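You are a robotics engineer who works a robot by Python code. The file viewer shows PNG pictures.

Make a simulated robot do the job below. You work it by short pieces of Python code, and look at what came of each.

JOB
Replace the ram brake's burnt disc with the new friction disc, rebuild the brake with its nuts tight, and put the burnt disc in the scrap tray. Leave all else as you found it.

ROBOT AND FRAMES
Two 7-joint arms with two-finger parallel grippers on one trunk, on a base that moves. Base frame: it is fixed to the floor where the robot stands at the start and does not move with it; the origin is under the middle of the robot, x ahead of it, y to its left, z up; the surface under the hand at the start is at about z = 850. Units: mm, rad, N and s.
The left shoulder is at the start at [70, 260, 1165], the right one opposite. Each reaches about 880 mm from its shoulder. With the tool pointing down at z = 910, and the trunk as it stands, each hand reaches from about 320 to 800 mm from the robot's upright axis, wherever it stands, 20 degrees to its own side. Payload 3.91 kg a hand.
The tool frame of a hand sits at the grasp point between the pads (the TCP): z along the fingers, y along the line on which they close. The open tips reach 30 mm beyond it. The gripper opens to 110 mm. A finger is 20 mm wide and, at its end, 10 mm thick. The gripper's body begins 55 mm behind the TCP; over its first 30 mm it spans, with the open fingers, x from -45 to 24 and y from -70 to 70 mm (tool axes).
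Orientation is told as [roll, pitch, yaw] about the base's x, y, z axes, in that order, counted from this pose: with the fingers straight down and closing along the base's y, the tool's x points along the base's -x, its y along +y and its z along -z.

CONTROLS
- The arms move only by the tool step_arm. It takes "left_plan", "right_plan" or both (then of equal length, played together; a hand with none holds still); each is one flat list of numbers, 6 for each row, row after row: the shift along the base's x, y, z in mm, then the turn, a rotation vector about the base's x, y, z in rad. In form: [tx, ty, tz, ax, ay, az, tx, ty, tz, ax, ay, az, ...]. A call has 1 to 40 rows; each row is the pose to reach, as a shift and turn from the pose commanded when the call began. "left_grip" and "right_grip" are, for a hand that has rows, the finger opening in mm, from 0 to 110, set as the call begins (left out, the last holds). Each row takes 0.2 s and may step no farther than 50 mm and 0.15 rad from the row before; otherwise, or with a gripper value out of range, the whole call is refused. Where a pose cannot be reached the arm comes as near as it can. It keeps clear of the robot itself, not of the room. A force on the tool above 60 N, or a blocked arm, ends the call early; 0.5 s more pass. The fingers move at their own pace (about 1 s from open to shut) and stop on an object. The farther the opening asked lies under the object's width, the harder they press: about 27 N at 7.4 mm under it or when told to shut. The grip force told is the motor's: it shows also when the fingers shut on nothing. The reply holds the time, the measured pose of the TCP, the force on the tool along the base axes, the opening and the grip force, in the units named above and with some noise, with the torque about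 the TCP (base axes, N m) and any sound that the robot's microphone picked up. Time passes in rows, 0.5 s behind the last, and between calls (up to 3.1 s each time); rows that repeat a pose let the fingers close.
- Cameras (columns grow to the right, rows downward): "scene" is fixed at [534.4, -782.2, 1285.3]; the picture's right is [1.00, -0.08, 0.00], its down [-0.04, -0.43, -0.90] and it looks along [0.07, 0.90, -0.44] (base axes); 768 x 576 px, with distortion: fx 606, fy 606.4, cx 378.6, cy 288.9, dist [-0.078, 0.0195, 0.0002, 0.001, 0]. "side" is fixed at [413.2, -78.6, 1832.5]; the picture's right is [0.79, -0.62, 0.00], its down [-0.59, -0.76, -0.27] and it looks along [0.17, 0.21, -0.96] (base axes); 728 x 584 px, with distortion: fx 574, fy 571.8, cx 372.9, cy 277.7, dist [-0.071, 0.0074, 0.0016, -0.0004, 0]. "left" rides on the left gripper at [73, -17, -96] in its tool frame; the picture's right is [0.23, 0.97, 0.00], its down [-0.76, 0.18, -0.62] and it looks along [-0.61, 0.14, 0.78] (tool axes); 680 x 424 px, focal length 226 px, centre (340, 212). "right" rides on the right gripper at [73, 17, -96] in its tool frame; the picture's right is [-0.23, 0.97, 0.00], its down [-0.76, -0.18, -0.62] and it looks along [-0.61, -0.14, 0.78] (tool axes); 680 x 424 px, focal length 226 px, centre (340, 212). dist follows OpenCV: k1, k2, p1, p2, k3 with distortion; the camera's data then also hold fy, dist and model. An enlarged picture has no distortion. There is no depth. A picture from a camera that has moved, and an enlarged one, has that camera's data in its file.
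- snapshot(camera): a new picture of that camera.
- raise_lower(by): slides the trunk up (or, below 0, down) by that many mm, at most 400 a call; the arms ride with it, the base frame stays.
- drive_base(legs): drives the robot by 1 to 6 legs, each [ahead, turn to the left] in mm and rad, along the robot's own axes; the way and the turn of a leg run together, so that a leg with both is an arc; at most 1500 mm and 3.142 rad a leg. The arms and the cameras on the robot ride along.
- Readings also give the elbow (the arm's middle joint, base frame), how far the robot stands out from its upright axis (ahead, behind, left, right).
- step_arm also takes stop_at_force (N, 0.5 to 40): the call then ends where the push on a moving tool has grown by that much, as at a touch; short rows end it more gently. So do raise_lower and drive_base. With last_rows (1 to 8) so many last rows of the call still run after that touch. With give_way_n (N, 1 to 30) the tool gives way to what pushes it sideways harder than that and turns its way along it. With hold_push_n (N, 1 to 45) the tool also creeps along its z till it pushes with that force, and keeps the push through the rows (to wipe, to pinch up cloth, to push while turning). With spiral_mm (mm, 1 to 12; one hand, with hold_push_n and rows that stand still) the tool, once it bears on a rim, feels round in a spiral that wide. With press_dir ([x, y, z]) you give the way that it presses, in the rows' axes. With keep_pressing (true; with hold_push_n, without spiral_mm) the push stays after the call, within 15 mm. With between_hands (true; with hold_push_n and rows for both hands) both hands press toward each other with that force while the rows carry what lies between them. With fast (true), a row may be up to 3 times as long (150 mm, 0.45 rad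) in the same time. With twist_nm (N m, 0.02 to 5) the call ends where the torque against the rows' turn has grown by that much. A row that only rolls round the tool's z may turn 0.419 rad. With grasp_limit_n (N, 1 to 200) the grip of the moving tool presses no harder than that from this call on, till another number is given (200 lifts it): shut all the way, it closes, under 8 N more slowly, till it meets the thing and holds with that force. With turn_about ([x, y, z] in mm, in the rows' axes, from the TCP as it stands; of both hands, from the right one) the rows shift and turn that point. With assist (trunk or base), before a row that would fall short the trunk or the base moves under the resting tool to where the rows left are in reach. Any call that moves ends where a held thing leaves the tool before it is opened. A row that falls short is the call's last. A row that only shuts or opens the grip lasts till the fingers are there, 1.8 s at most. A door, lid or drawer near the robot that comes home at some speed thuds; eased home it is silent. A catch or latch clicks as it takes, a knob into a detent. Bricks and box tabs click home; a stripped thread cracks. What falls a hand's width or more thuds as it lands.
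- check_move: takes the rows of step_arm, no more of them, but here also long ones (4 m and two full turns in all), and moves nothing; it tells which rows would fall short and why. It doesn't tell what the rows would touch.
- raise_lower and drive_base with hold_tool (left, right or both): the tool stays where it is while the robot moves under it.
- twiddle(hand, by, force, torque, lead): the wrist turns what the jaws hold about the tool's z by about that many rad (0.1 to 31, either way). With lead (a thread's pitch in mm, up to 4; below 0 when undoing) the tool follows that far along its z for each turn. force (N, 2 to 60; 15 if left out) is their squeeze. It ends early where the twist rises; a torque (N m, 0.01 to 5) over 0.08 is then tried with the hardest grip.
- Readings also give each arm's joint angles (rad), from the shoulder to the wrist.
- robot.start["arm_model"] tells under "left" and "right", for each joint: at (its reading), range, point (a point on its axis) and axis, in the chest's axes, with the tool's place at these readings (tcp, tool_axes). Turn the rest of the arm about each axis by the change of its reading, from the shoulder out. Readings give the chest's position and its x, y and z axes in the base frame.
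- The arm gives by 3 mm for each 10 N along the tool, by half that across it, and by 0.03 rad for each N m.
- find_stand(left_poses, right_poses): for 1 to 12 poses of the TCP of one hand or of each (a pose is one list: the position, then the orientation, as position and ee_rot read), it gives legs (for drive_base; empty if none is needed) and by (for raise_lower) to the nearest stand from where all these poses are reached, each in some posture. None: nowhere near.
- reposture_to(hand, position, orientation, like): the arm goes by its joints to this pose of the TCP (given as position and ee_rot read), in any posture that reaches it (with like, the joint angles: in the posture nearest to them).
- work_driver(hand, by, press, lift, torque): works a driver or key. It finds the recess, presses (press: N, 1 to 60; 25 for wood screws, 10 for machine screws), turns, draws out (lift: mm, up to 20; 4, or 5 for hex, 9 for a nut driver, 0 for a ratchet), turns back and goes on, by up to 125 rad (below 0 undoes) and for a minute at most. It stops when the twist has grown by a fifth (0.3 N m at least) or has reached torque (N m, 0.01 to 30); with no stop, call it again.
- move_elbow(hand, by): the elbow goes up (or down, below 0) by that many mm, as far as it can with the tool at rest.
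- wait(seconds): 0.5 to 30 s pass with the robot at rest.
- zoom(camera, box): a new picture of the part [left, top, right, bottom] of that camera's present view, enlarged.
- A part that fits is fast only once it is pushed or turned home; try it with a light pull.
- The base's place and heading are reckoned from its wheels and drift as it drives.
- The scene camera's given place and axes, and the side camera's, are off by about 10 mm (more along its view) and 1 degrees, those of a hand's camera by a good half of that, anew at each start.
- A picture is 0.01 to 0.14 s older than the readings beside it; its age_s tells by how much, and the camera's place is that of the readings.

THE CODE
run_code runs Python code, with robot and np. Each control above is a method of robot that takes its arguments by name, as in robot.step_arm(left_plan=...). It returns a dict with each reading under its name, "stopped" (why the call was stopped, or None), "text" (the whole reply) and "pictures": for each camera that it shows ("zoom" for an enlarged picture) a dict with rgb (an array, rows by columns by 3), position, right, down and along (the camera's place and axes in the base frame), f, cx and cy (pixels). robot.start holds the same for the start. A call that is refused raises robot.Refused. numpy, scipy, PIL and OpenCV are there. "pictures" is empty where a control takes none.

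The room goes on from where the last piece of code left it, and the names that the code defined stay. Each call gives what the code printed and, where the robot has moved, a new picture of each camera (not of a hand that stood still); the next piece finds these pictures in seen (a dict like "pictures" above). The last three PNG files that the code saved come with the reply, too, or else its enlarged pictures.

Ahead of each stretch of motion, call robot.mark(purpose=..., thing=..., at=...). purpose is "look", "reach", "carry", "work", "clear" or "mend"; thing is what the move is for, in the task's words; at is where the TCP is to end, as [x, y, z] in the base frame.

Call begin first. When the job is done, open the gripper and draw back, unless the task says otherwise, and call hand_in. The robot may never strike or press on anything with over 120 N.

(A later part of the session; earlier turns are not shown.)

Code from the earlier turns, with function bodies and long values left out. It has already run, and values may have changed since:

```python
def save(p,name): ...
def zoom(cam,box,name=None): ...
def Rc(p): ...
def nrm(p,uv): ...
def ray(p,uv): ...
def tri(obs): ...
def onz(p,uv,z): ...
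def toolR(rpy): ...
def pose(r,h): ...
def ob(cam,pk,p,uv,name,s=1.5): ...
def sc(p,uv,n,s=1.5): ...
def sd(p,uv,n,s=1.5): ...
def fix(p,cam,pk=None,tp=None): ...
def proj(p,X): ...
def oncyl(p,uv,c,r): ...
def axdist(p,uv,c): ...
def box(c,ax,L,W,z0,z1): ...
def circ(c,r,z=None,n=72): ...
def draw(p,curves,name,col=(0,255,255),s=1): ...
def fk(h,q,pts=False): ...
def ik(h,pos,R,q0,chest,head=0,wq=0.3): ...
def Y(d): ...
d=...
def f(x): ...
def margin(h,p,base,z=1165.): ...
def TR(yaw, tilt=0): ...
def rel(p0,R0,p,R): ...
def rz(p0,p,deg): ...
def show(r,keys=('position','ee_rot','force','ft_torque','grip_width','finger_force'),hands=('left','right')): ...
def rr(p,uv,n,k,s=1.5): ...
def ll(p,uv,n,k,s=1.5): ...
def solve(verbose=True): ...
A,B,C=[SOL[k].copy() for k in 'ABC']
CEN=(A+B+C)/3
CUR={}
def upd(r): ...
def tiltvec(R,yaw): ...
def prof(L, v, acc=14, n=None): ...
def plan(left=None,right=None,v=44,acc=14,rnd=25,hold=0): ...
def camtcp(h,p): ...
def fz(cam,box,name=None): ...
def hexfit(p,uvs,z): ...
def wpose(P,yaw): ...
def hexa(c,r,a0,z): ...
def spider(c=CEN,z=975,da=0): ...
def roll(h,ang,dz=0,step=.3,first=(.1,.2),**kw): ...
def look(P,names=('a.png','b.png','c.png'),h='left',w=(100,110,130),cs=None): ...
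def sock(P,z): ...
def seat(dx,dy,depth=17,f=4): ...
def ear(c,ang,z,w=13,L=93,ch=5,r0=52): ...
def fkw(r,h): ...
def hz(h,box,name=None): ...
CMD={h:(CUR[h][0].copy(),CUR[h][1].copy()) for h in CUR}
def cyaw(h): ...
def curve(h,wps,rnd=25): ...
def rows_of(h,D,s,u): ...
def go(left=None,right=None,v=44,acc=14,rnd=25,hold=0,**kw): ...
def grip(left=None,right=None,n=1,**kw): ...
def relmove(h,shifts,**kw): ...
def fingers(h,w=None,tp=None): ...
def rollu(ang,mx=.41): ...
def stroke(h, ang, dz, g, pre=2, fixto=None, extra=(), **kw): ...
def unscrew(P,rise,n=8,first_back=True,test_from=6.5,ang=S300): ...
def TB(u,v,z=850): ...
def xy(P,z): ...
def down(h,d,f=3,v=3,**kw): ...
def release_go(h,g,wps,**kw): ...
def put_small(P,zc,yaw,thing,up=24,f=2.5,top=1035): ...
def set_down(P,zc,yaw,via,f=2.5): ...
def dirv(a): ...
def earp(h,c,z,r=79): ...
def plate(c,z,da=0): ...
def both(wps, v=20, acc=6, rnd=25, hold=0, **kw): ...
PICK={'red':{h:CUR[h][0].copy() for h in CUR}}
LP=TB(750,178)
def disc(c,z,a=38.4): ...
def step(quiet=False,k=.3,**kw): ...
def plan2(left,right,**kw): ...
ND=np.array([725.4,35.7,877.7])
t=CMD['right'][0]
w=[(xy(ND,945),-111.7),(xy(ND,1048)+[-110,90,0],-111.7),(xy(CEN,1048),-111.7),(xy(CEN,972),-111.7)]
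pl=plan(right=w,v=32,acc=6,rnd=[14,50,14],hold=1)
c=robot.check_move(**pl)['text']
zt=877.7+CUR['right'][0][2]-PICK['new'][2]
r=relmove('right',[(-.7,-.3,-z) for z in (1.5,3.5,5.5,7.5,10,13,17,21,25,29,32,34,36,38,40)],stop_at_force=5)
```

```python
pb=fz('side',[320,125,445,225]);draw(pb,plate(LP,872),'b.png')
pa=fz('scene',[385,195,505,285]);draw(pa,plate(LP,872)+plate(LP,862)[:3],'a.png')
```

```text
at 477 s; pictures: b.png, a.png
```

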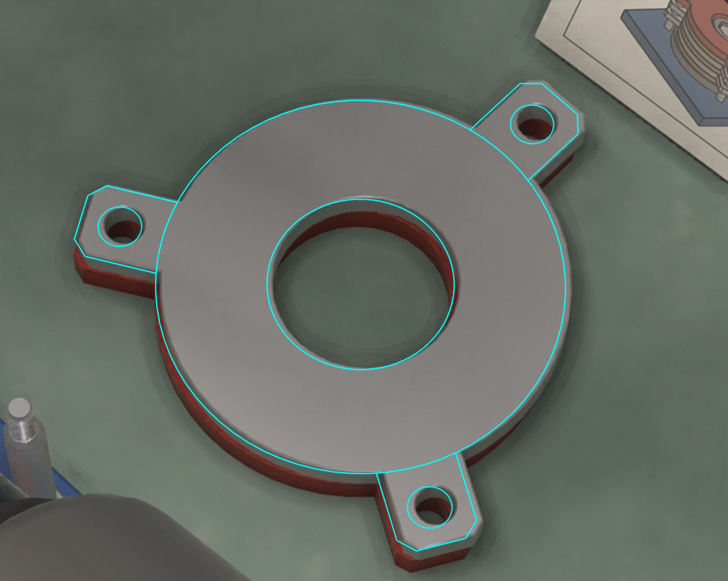

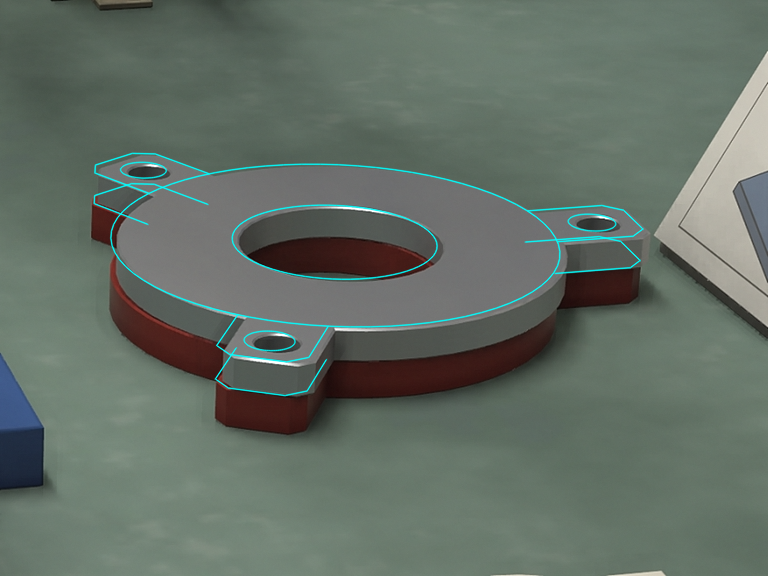

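```python
LS=LP+[1.4,-.3,0]
robot.mark(purpose='clear',thing='new friction disc',at=list(xy(CEN,975)))
t=CMD['right'][0].copy()
r=release_go('right',64,[(xy(t,975),-111.7)],quiet=True)
robot.mark(purpose='reach',thing='steel plate',at=list(earp('right',LS,893)))
pl=plan(left=[(earp('left',LS,1000)+[-8,40,0],-51.7),(earp('left',LS,960),-51.7),(earp('left',LS,908),-51.7)],right=[(xy(t,1040),-111.7),(earp('right',LS,1040),-111.7),(earp('right',LS,908),-111.7)],rnd=[14,30],hold=1)
c=robot.check_move(**pl)['text'];print(c)
if c.startswith('every'):
    r=step(**pl,right_grip=42,k=.4)
    pl_=hz('left',[220,90,450,233]);pr_=hz('right',[230,90,460,233])
    draw(pl_,plate(LS,871.6)+fingers('left'),'b.png');draw(pr_,plate(LS,871.6)+fingers('right'),'c.png')
```

```text
every row is in reach
t 481.3 stopped: None
  left [669.6, 346.8, 907.7] [-0.004, -0.002, -0.903] [-0.1, -0.4, 0.4] [-0.01, 0.0, 0.0] 42.1 0.0 j7 1.707
  right [687.4, 212.5, 908.6] [-0.002, -0.003, -1.949] [-0.1, -0.2, -0.4] [0.03, -0.02, -0.01] 41.7 0.0 j7 -1.405
  > left joints allow a turn about the tool's z of: [4.887, -1.396]
  > right joints allow a turn about the tool's z of: [4.712, -1.92]
   cmd left [668.87 347.13 907.88] -51.7 [-1.62  0.76 -0.  ]
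   cmd right [687.84 212.17 908.24] -111.7 [-0.82  1.19 -0.  ]
at 481 s; pictures: scene, right, left, side, b.png, c.png
```

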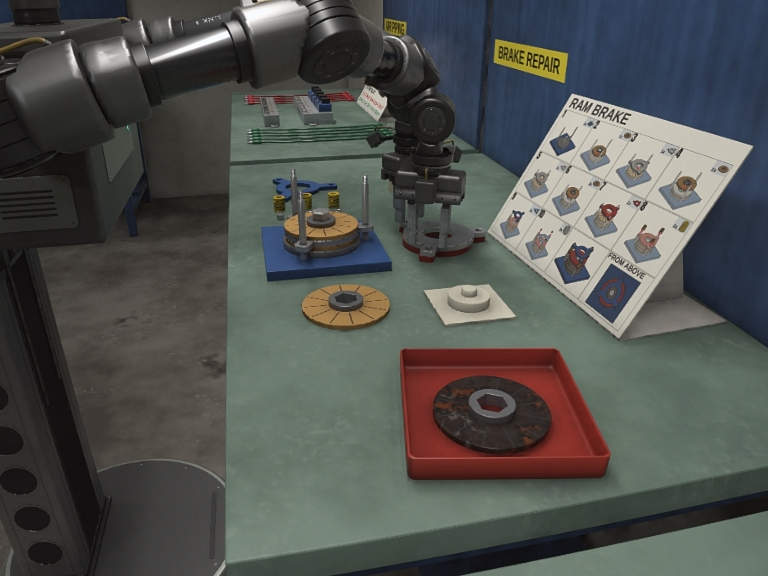

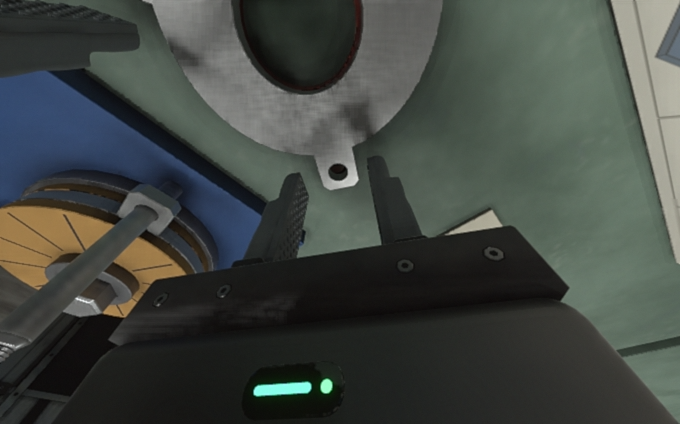

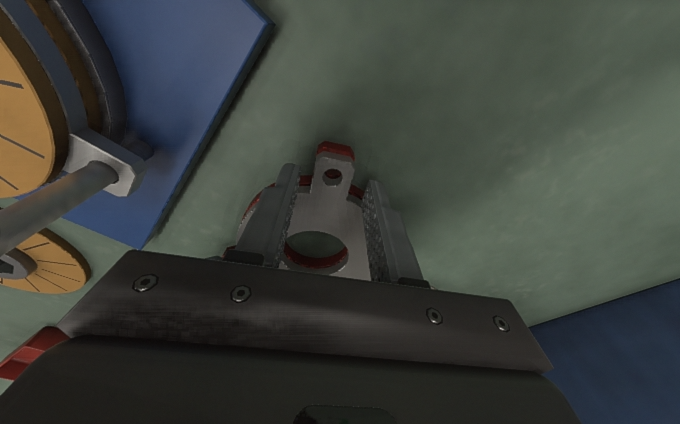

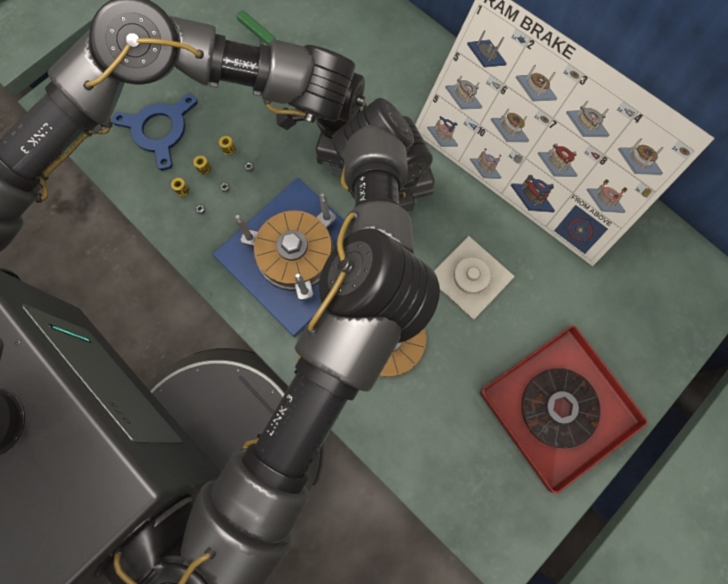

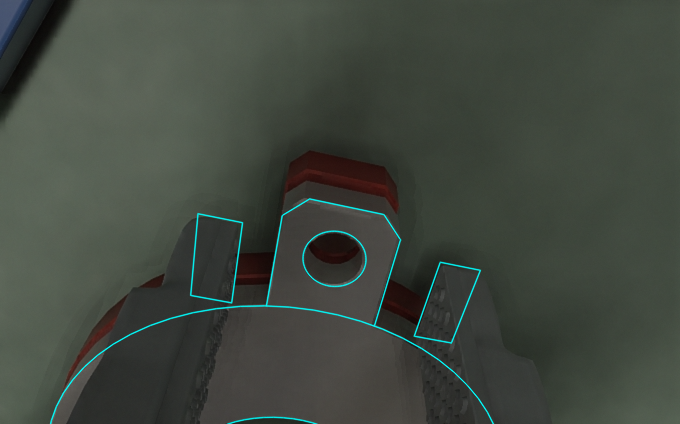

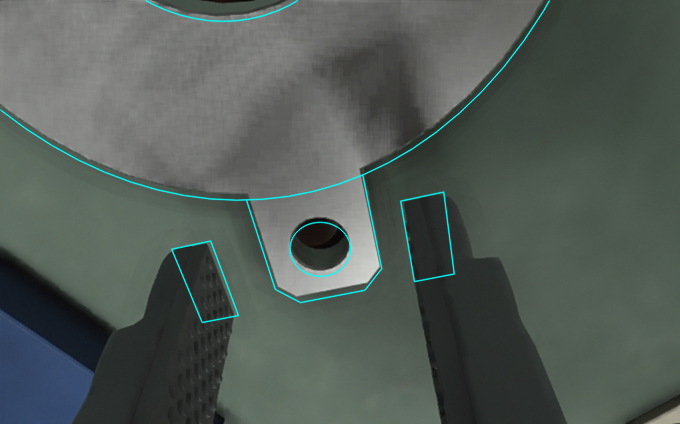

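```python
r=go(left=[(earp('left',LS,893.2),-51.7)],right=[(earp('right',LS,892.8),-111.7)],v=3.5,acc=2,stop_at_force=4)
pa=fz('scene',[385,205,485,280]);draw(pa,fingers('left')+fingers('right'),'a.png')
```

```text
t 483.0 stopped: None
  left [669.0, 346.5, 892.7] [-0.004, -0.002, -0.903] [0.3, 0.0, 0.1] [0.01, -0.02, -0.03] 42.1 0.0 j7 1.712
  right [687.2, 210.5, 892.1] [-0.002, -0.001, -1.949] [0.7, 0.6, 0.1] [0.03, -0.02, 0.07] 41.7 0.1 j7 -1.442
  > left joints allow a turn about the tool's z of: [4.887, -1.396]
  > right joints allow a turn about the tool's z of: [4.712, -1.92]
   cmd left [668.57 347.1  893.05] -51.7 [-1.21  0.57 -0.  ]
   cmd right [687.86 211.52 892.59] -111.7 [-0.06  0.67 -0.  ]
at 483 s; pictures: scene, right, left, side, a.png
```

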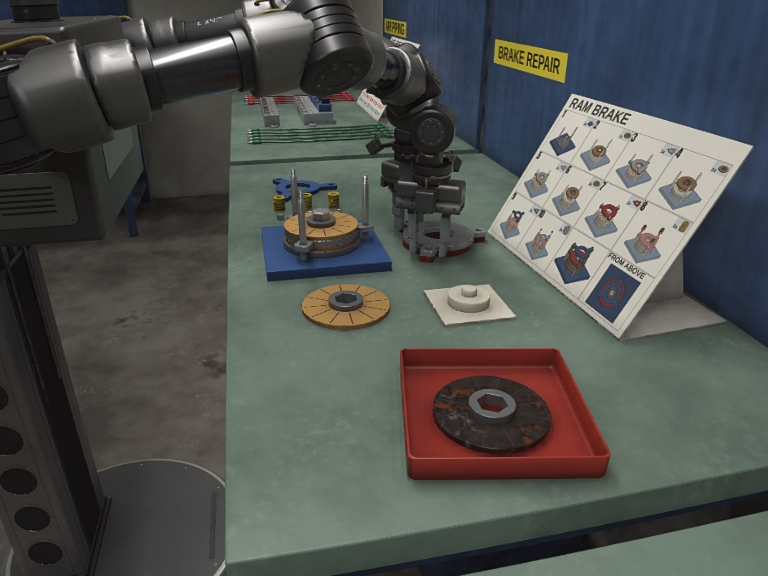

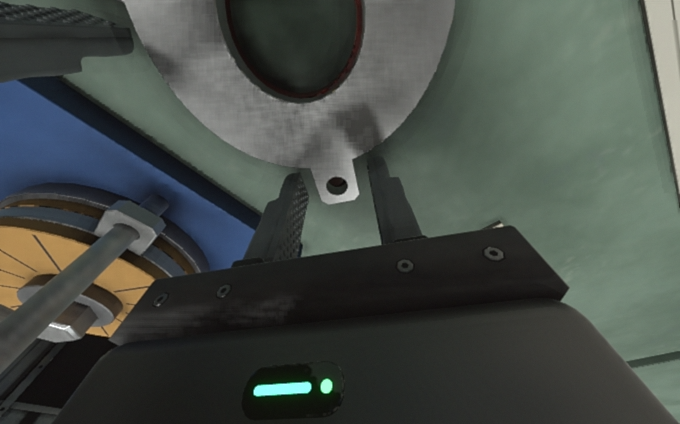

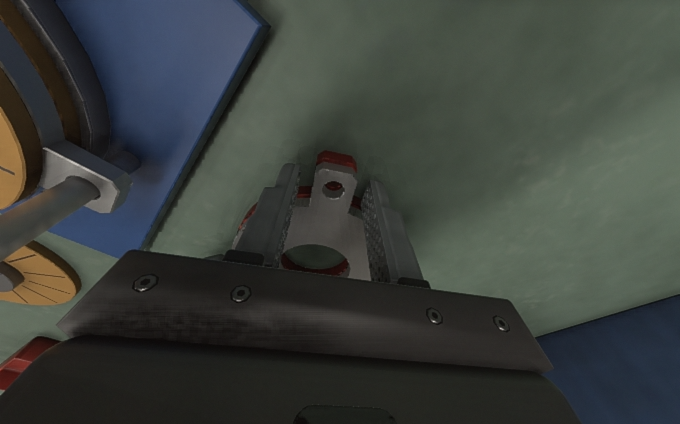

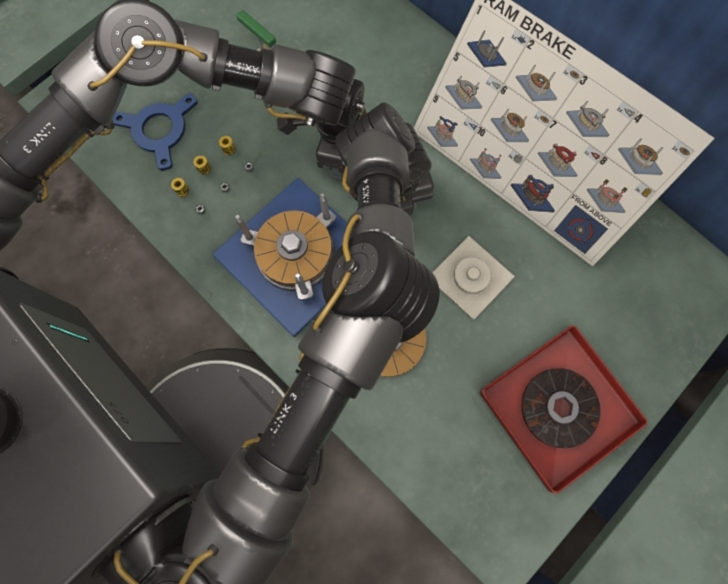

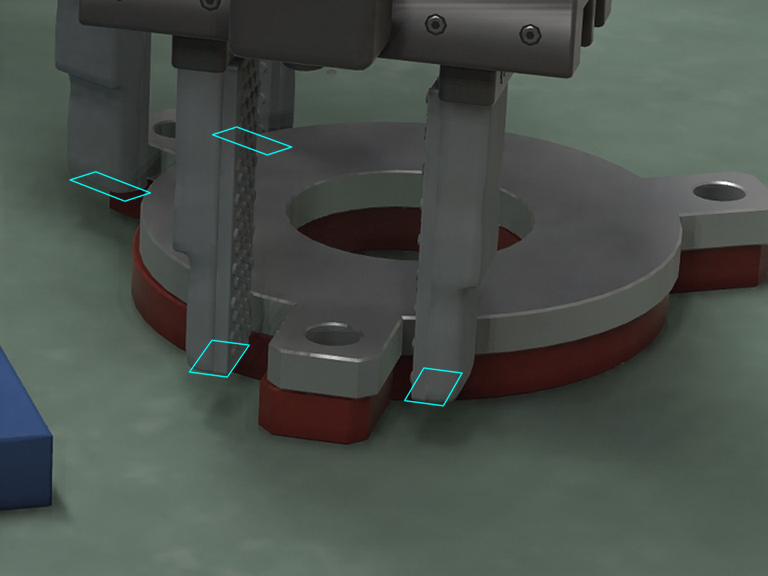

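```python
r=grip(left=0,right=0)
assert all(24<r[h+'_grip_width']<27.5 for h in CUR)
PICK['steel2']={h:CUR[h][0].copy() for h in CUR}
robot.mark(purpose='carry',thing='steel plate',at=list(earp('left',CEN,937)))
r=both([(0,0,14)],v=5,acc=2.5)
W=r['left_force'][2]+r['right_force'][2];print(W)
assert -12.5<W<-6
d=xy(CEN,0)-xy(LS,0)
r=both([(0,0,1042-907),(d[0],d[1],1042-907),(d[0],d[1],1027-907)],v=22,acc=5,rnd=[35,8],hold=1)
zt=871.6+np.mean([CUR[h][0][2]-PICK['steel2'][h][2] for h in CUR]);print(zt)
def studs(): return [circ(P,3,989) for P in (A,B,C)]+[circ(P,4,986) for P in (A,B,C)]
def twoview(zt):
    global pa,pl_,pr_
    pa=fz('scene',[265,140,385,230]);draw(pa,plate(CEN,zt),'a.png')
    pl_=hz('left',[260,130,410,224]);pr_=hz('right',[260,130,410,224])
    draw(pl_,plate(CEN,zt)+studs(),'b.png');draw(pr_,plate(CEN,zt)+studs(),'c.png')
twoview(zt)
```

```text
t 484.0 stopped: None
  left [668.9, 346.8, 892.3] [-0.003, -0.002, -0.903] [1.4, 0.5, 0.3] [-0.13, -0.16, 0.0] 26.1 27.2 j7 1.714
  right [686.7, 210.6, 891.7] [-0.003, 0.006, -1.948] [-1.3, -0.1, 0.1] [-0.11, -0.09, 0.06] 26.1 26.6 j7 -1.438
  > left joints allow a turn about the tool's z of: [4.887, -1.396]
  > right joints allow a turn about the tool's z of: [4.712, -1.92]
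   cmd left [668.57 347.1  893.05] -51.7 [-1.21  0.57 -0.  ]
   cmd right [687.86 211.52 892.59] -111.7 [-0.06  0.67 -0.  ]
t 485.4 stopped: None
  left [669.4, 347.4, 906.4] [-0.014, -0.002, -0.899] [0.7, 2.7, -3.9] [-0.16, 0.16, 0.07] 26.1 27.0 j7 1.705
  right [688.7, 212.8, 904.4] [-0.005, 0.002, -1.946] [-1.1, -1.8, -10.5] [0.07, 0.18, 0.22] 26.1 27.1 j7 -1.449
  > left joints allow a turn about the tool's z of: [4.887, -1.396]
  > right joints allow a turn about the tool's z of: [4.712, -1.92]
   cmd left [668.57 347.1  907.05] -51.7 [-1.21  0.57 -0.  ]
   cmd right [687.86 211.52 906.59] -111.7 [-0.06  0.67 -0.  ]
-14.4
Traceback (most recent call last):
  File "code84", line 7, in <module>
    assert -12.5<W<-6
           ^^^^^^^^^^
AssertionError
at 485 s; pictures: scene, right, left, side
```

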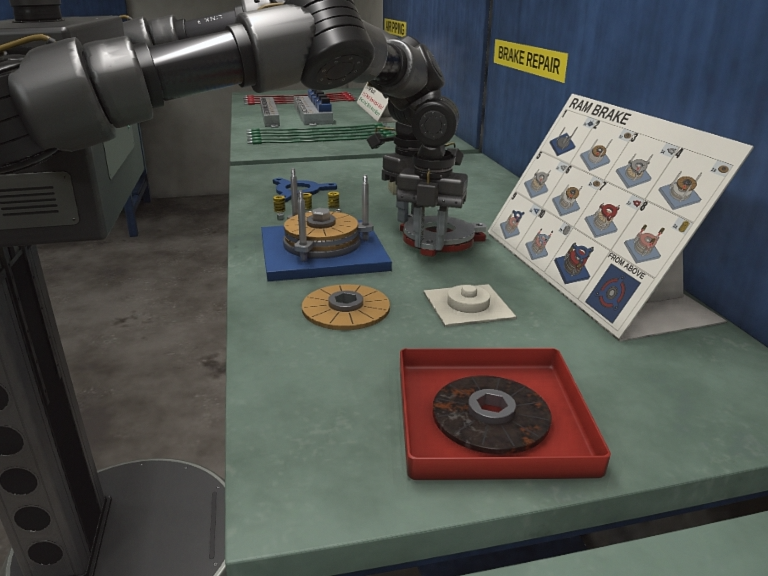

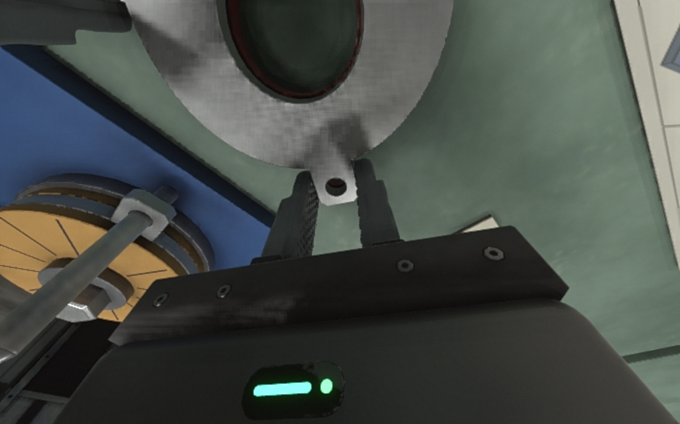

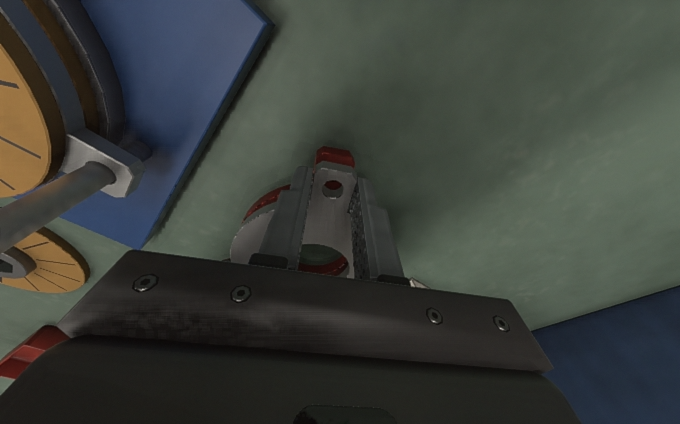

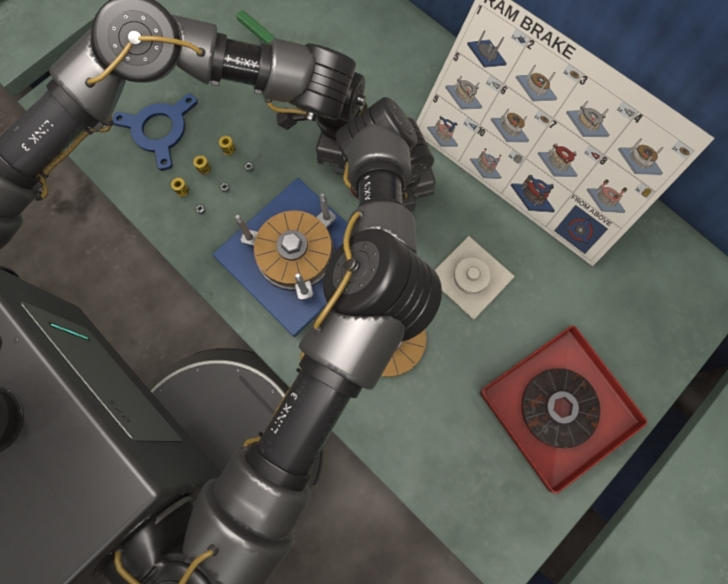

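```python
pa=fz('scene',[390,205,490,280],'a.png')
```

```text
at 485 s; pictures: a.png
```

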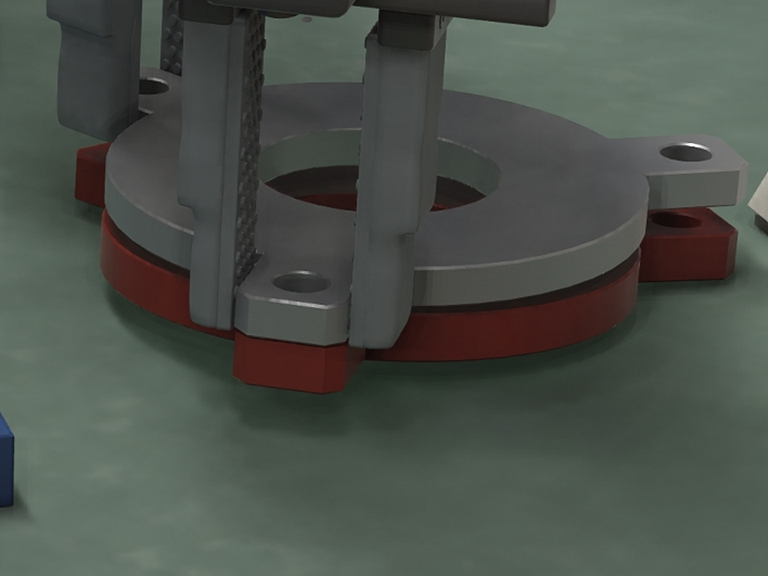

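```python
robot.mark(purpose='mend',thing='steel plate',at=list(earp('right',LS,895)))
r=both([(0,0,-14)],v=3.5,acc=2)
r=relmove('right',[(0,0,0),(0,0,0),(0,.3,1.3),(0,.5,2.2),(0,.5,2.2)],right_grip=36)
pa=fz('scene',[390,205,490,280]);draw(pa,fingers('right')+plate(LP,861.6)[:3],'a.png')
```

```text
t 487.0 stopped: None
  left [668.9, 346.4, 894.1] [-0.003, -0.002, -0.903] [-1.1, 0.3, 3.1] [-0.01, 0.0, -0.16] 26.1 27.3 j7 1.703
  right [687.1, 211.0, 893.2] [-0.001, 0.002, -1.953] [-0.1, -2.6, -4.8] [-0.07, 0.09, 0.06] 26.0 26.8 j7 -1.438
  > left joints allow a turn about the tool's z of: [4.887, -1.396]
  > right joints allow a turn about the tool's z of: [4.712, -1.92]
   cmd left [668.57 347.1  893.05] -51.7 [-1.21  0.57 -0.  ]
   cmd right [687.86 211.52 892.59] -111.7 [-0.06  0.67 -0.  ]
t 489.4 stopped: None
  right [688.1, 212.2, 894.3] [-0.002, 0.005, -1.953] [-0.8, 0.0, -0.5] [0.0, 0.0, 0.02] 35.8 0.1 j7 -1.442
  > right joints allow a turn about the tool's z of: [4.712, -1.92]
   cmd right [687.93 212.07 894.64] -111.8 [1.58 0.47 0.  ]
at 489 s; pictures: scene, right, left, side, a.png
```

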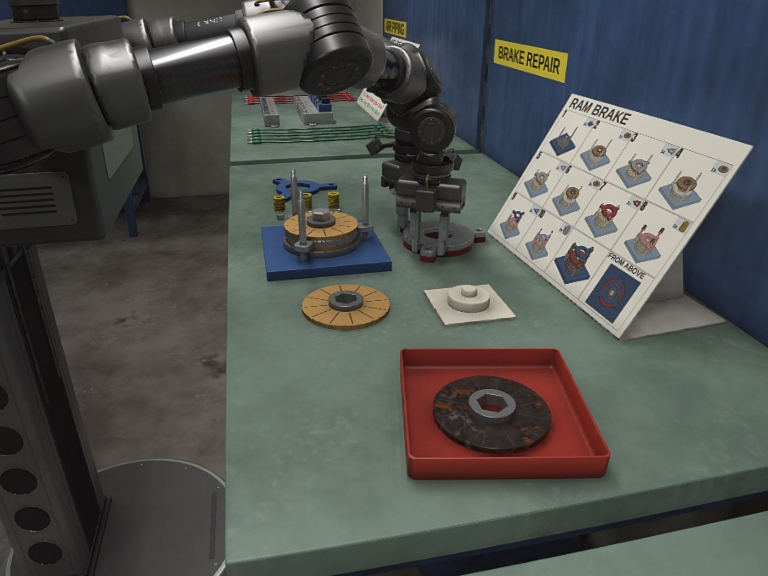

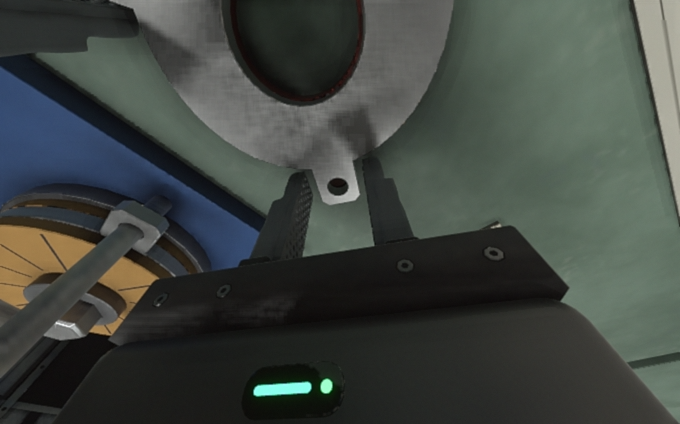

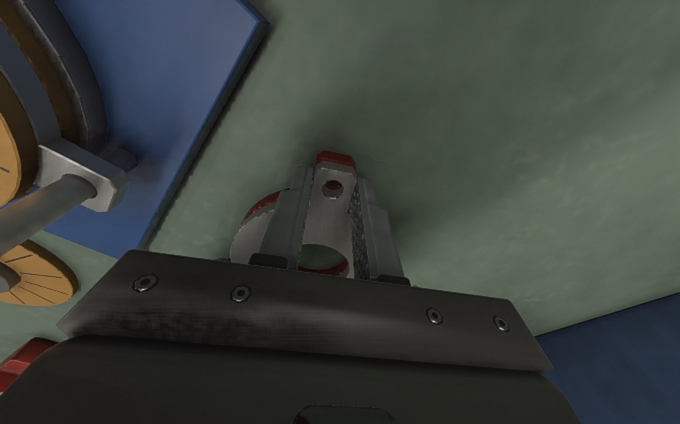

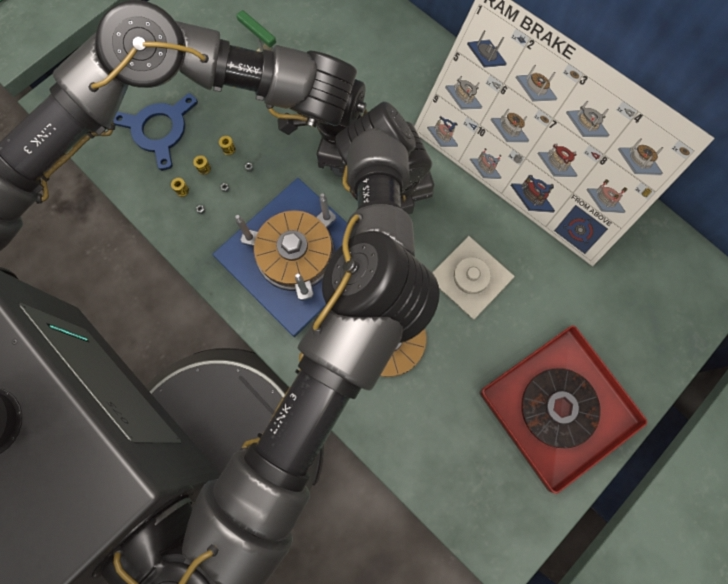

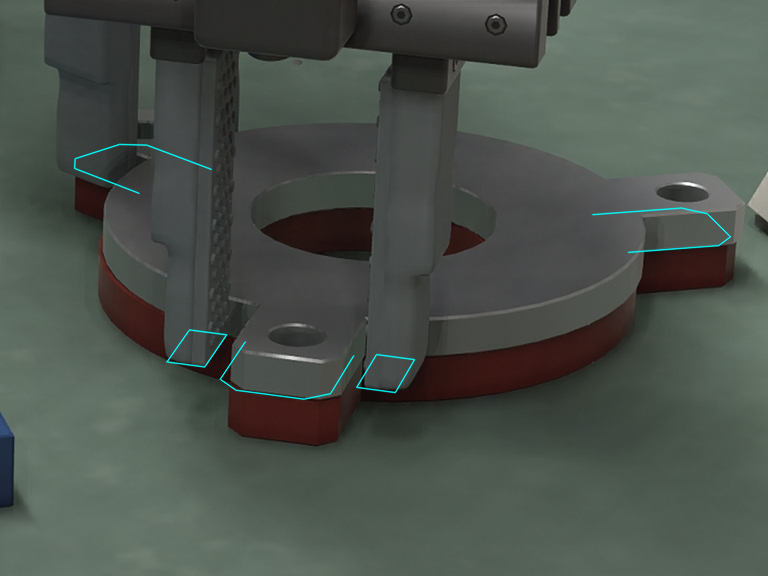

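```python
r=relmove('left',[(0,0,0)]*3,left_grip=33)
r=grip(left=0,right=0)
assert all(24<r[h+'_grip_width']<27.5 for h in CUR)
PICK['steel2']={h:CUR[h][0].copy() for h in CUR}
robot.mark(purpose='carry',thing='steel plate',at=list(earp('left',CEN,937)))
r=both([(0,0,14)],v=5,acc=2.5)
W=r['left_force'][2]+r['right_force'][2];print(W)
pa=fz('scene',[390,205,490,280],'a.png')
```

```text
t 490.6 stopped: None
  left [668.1, 346.6, 893.3] [-0.003, -0.002, -0.9] [0.3, -0.1, 0.5] [0.01, -0.01, 0.01] 32.9 0.1 j7 1.709
  > left joints allow a turn about the tool's z of: [4.887, -1.396]
   cmd left [668.43 346.95 893.12] -51.7 [-1.88  0.73 -0.  ]
t 491.4 stopped: None
  left [668.0, 346.0, 893.5] [-0.003, -0.002, -0.9] [-0.4, 0.3, 1.6] [0.14, -0.22, 0.05] 25.8 27.1 j7 1.707
  right [688.4, 212.7, 895.1] [-0.002, 0.003, -1.951] [0.5, -0.3, 0.6] [-0.1, -0.24, -0.04] 25.8 26.4 j7 -1.443
  > left joints allow a turn about the tool's z of: [4.887, -1.396]
  > right joints allow a turn about the tool's z of: [4.712, -1.92]
   cmd left [668.43 346.95 893.12] -51.7 [-1.88  0.73 -0.  ]
   cmd right [687.93 212.07 894.64] -111.8 [1.58 0.47 0.  ]
t 492.8 stopped: None
  left [668.2, 347.6, 906.0] [-0.008, 0.005, -0.904] [-0.4, -0.1, -4.6] [-0.02, 0.22, -0.15] 25.8 26.8 j7 1.698
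  right [688.5, 213.2, 906.6] [-0.007, 0.002, -1.951] [1.1, 0.1, -3.6] [0.03, 0.16, -0.06] 25.8 26.7 j7 -1.442
  > left joints allow a turn about the tool's z of: [4.887, -1.396]
  > right joints allow a turn about the tool's z of: [4.712, -1.92]
   cmd left [668.43 346.95 907.12] -51.7 [-1.88  0.73 -0.  ]
   cmd right [687.93 212.07 908.64] -111.8 [1.58 0.47 0.  ]
-8.2
at 493 s; pictures: scene, right, left, side, a.png
```

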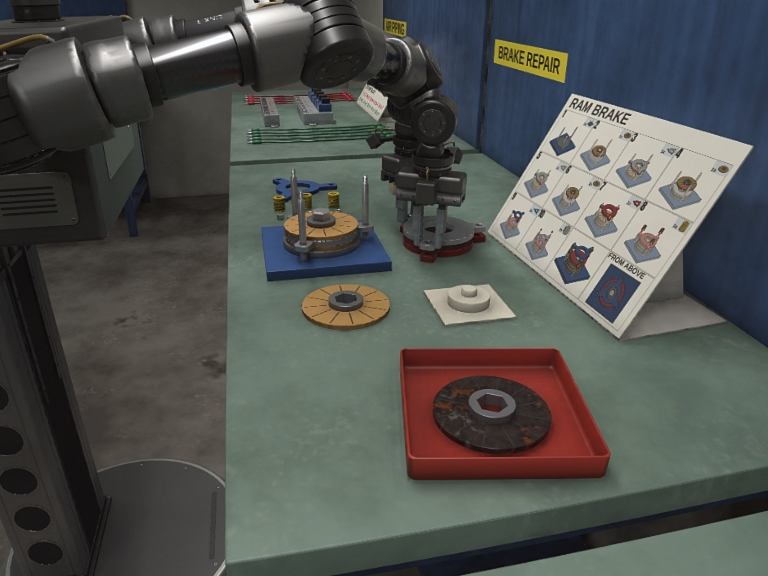

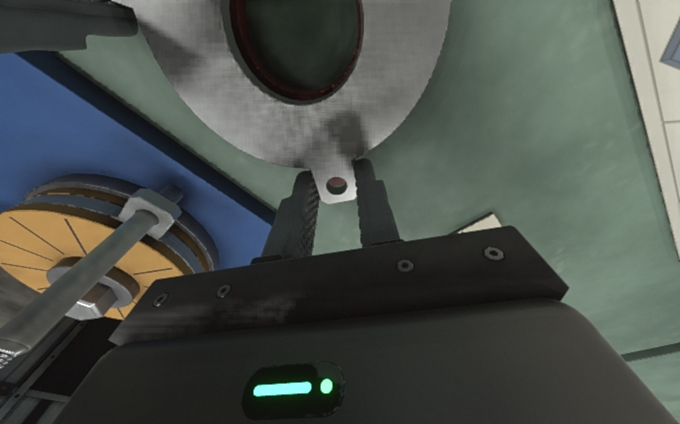

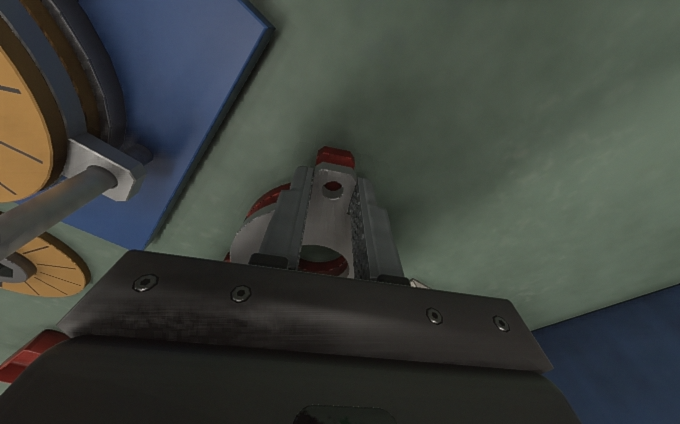

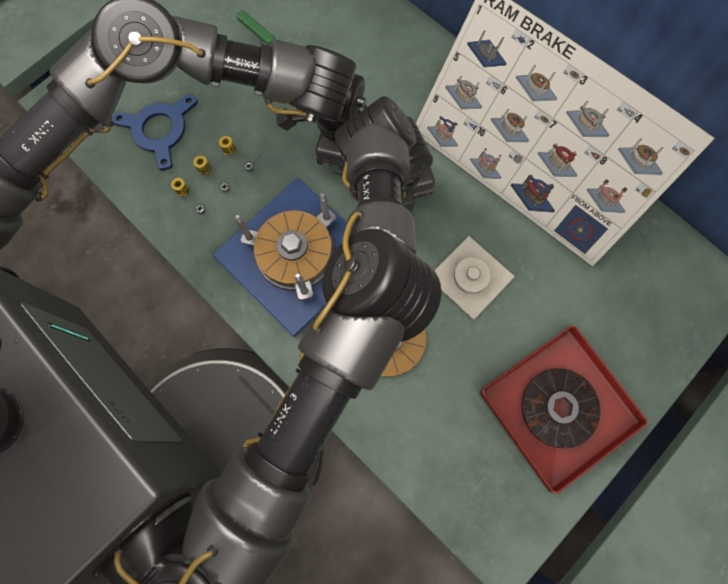

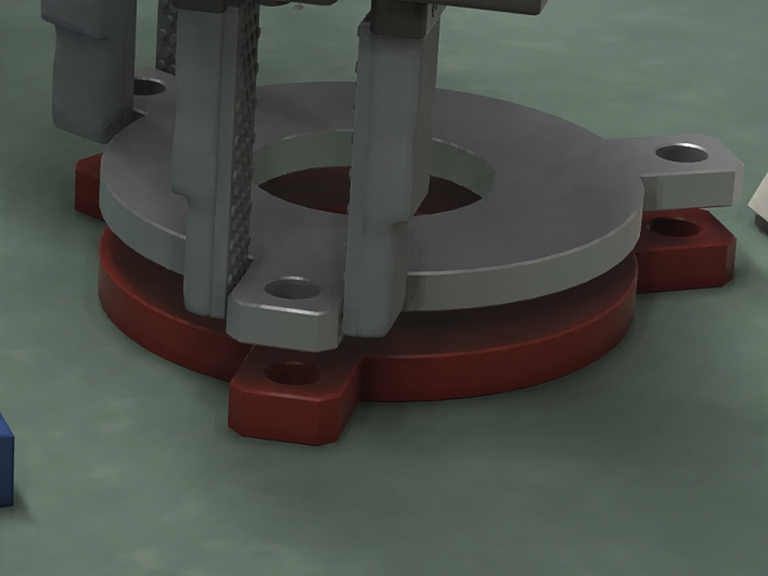

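```python
d=xy(CEN,0)-xy(LS,0)
r=both([(0,0,1045-907),(d[0],d[1],1045-907),(d[0],d[1],1029-907)],v=20,acc=5,rnd=[35,8],hold=1)
zt=871.6+np.mean([CUR[h][0][2]-PICK['steel2'][h][2] for h in CUR]);print(zt)
def studs(): return [circ(P,3,989) for P in (A,B,C)]+[circ(P,4,986) for P in (A,B,C)]
def twoview(zt):
    global pa,pl_,pr_
    pa=fz('scene',[265,140,385,230]);draw(pa,plate(CEN,zt),'a.png')
    pl_=hz('left',[260,130,410,224]);pr_=hz('right',[260,130,410,224])
    draw(pl_,plate(CEN,zt)+studs(),'b.png');draw(pr_,plate(CEN,zt)+studs(),'c.png')
twoview(zt)
```

```text
t 497.9 stopped: None
  left [451.6, 315.9, 1030.1] [-0.007, 0.002, -0.897] [1.9, 2.7, -5.7] [-0.08, 0.17, 0.17] 25.8 26.5 j7 2.445
  right [472.8, 182.2, 1029.6] [-0.008, 0.0, -1.946] [-1.5, -1.9, -4.2] [0.05, 0.24, 0.09] 25.8 27.0 j7 -0.688
  > left joints allow a turn about the tool's z of: [5.411, -0.524]
  > right joints allow a turn about the tool's z of: [3.665, -2.269]
   cmd left [ 451.58  316.99 1029.12] -51.7 [-1.88  0.73 -0.  ]
   cmd right [ 471.08  182.11 1030.64] -111.8 [1.58 0.47 0.  ]
1007.1499999999999
at 498 s; pictures: scene, right, left, side, a.png, b.png, c.png
```

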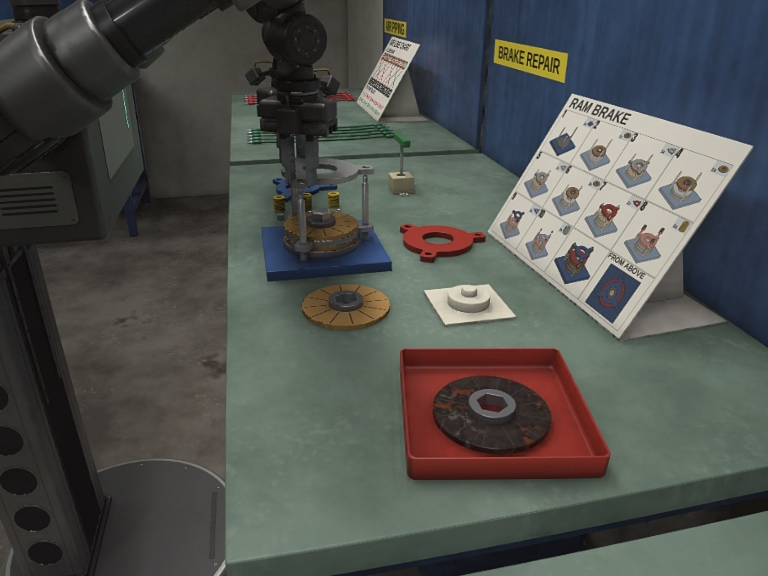

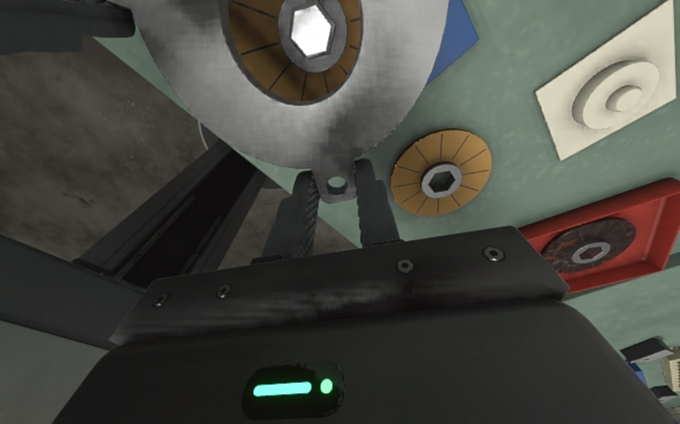

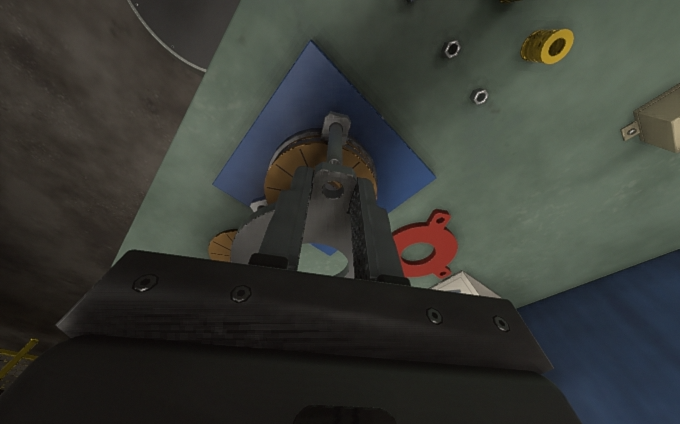

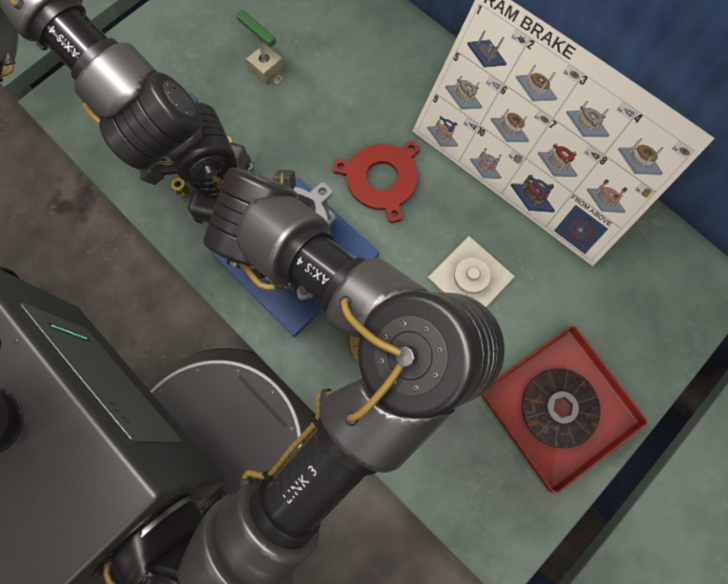

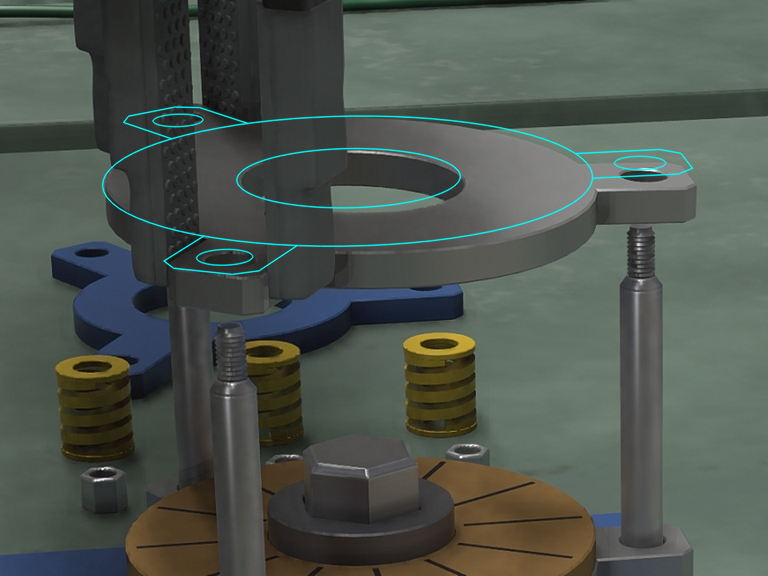

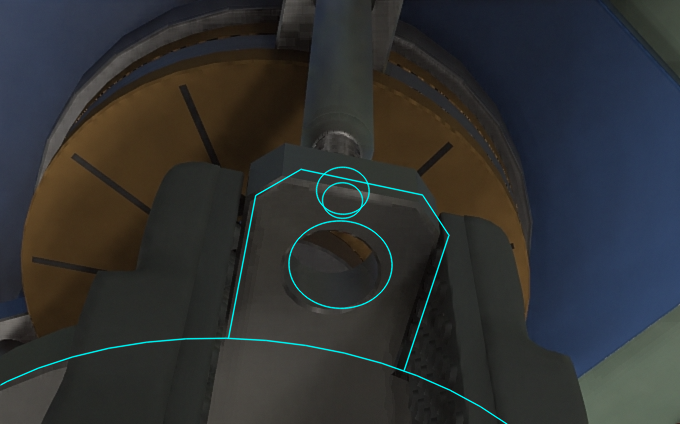

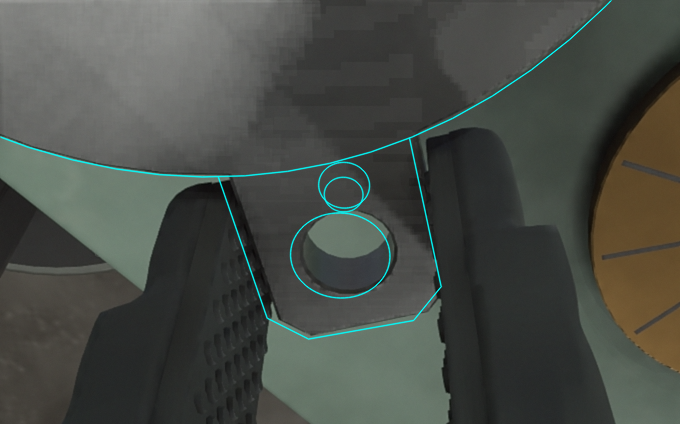

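```python
def both_down(dl,dr,zs,yaw=0,**kw):
    L=[];R_=[]
    for i,z in enumerate(zs):
        u=min(1,(i+1)/2)
        L+=[dl[0]*u,dl[1]*u,-z+dl[2]*u,0,0,yaw*u];R_+=[dr[0]*u,dr[1]*u,-z+dr[2]*u,0,0,yaw*u]
    return step(left_plan=[float(x) for x in L],right_plan=[float(x) for x in R_],k=0,**kw)
r=both_down((0,1.1,0),(-1.0,.9,0),[1,2.5,5,8,12,16,20,24,28,32,36,40],yaw=-.007,stop_at_force=8)
zt=871.6+np.mean([CUR[h][0][2]-PICK['steel2'][h][2] for h in CUR]);print(zt)
pa=fz('scene',[265,165,385,255]);draw(pa,plate(CEN,zt),'a.png')
```

```text
t 500.4 stopped: stopped in row 10 (right hand): the force on the tool changed by as much as was asked; the commanded pose now lies on the row's line, as far along as the tool got
  left [452.8, 317.1, 1005.6] [-0.013, 0.004, -0.91] [-0.9, 2.1, -5.3] [-0.01, 0.2, -0.14] 25.8 27.3 j7 2.431
  right [471.6, 183.8, 1004.0] [-0.008, 0.002, -1.96] [0.1, -2.1, -3.8] [-0.01, 0.14, -0.02] 25.9 27.0 j7 -0.665
  > left joints allow a turn about the tool's z of: [5.411, -0.524]
  > right joints allow a turn about the tool's z of: [3.665, -2.443]
  > stopped in row 10 (right hand): the force on the tool changed by as much as was asked; the commanded pose now lies on the row's line, as far along as the tool got
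   cmd left [ 451.58  318.09 1005.55] -52.1 [-1.87  0.75 -0.  ]
   cmd right [ 470.08  183.01 1003.91] -112.2 [1.58 0.46 0.  ]
982.1
at 500 s; pictures: scene, right, left, side, a.png
```

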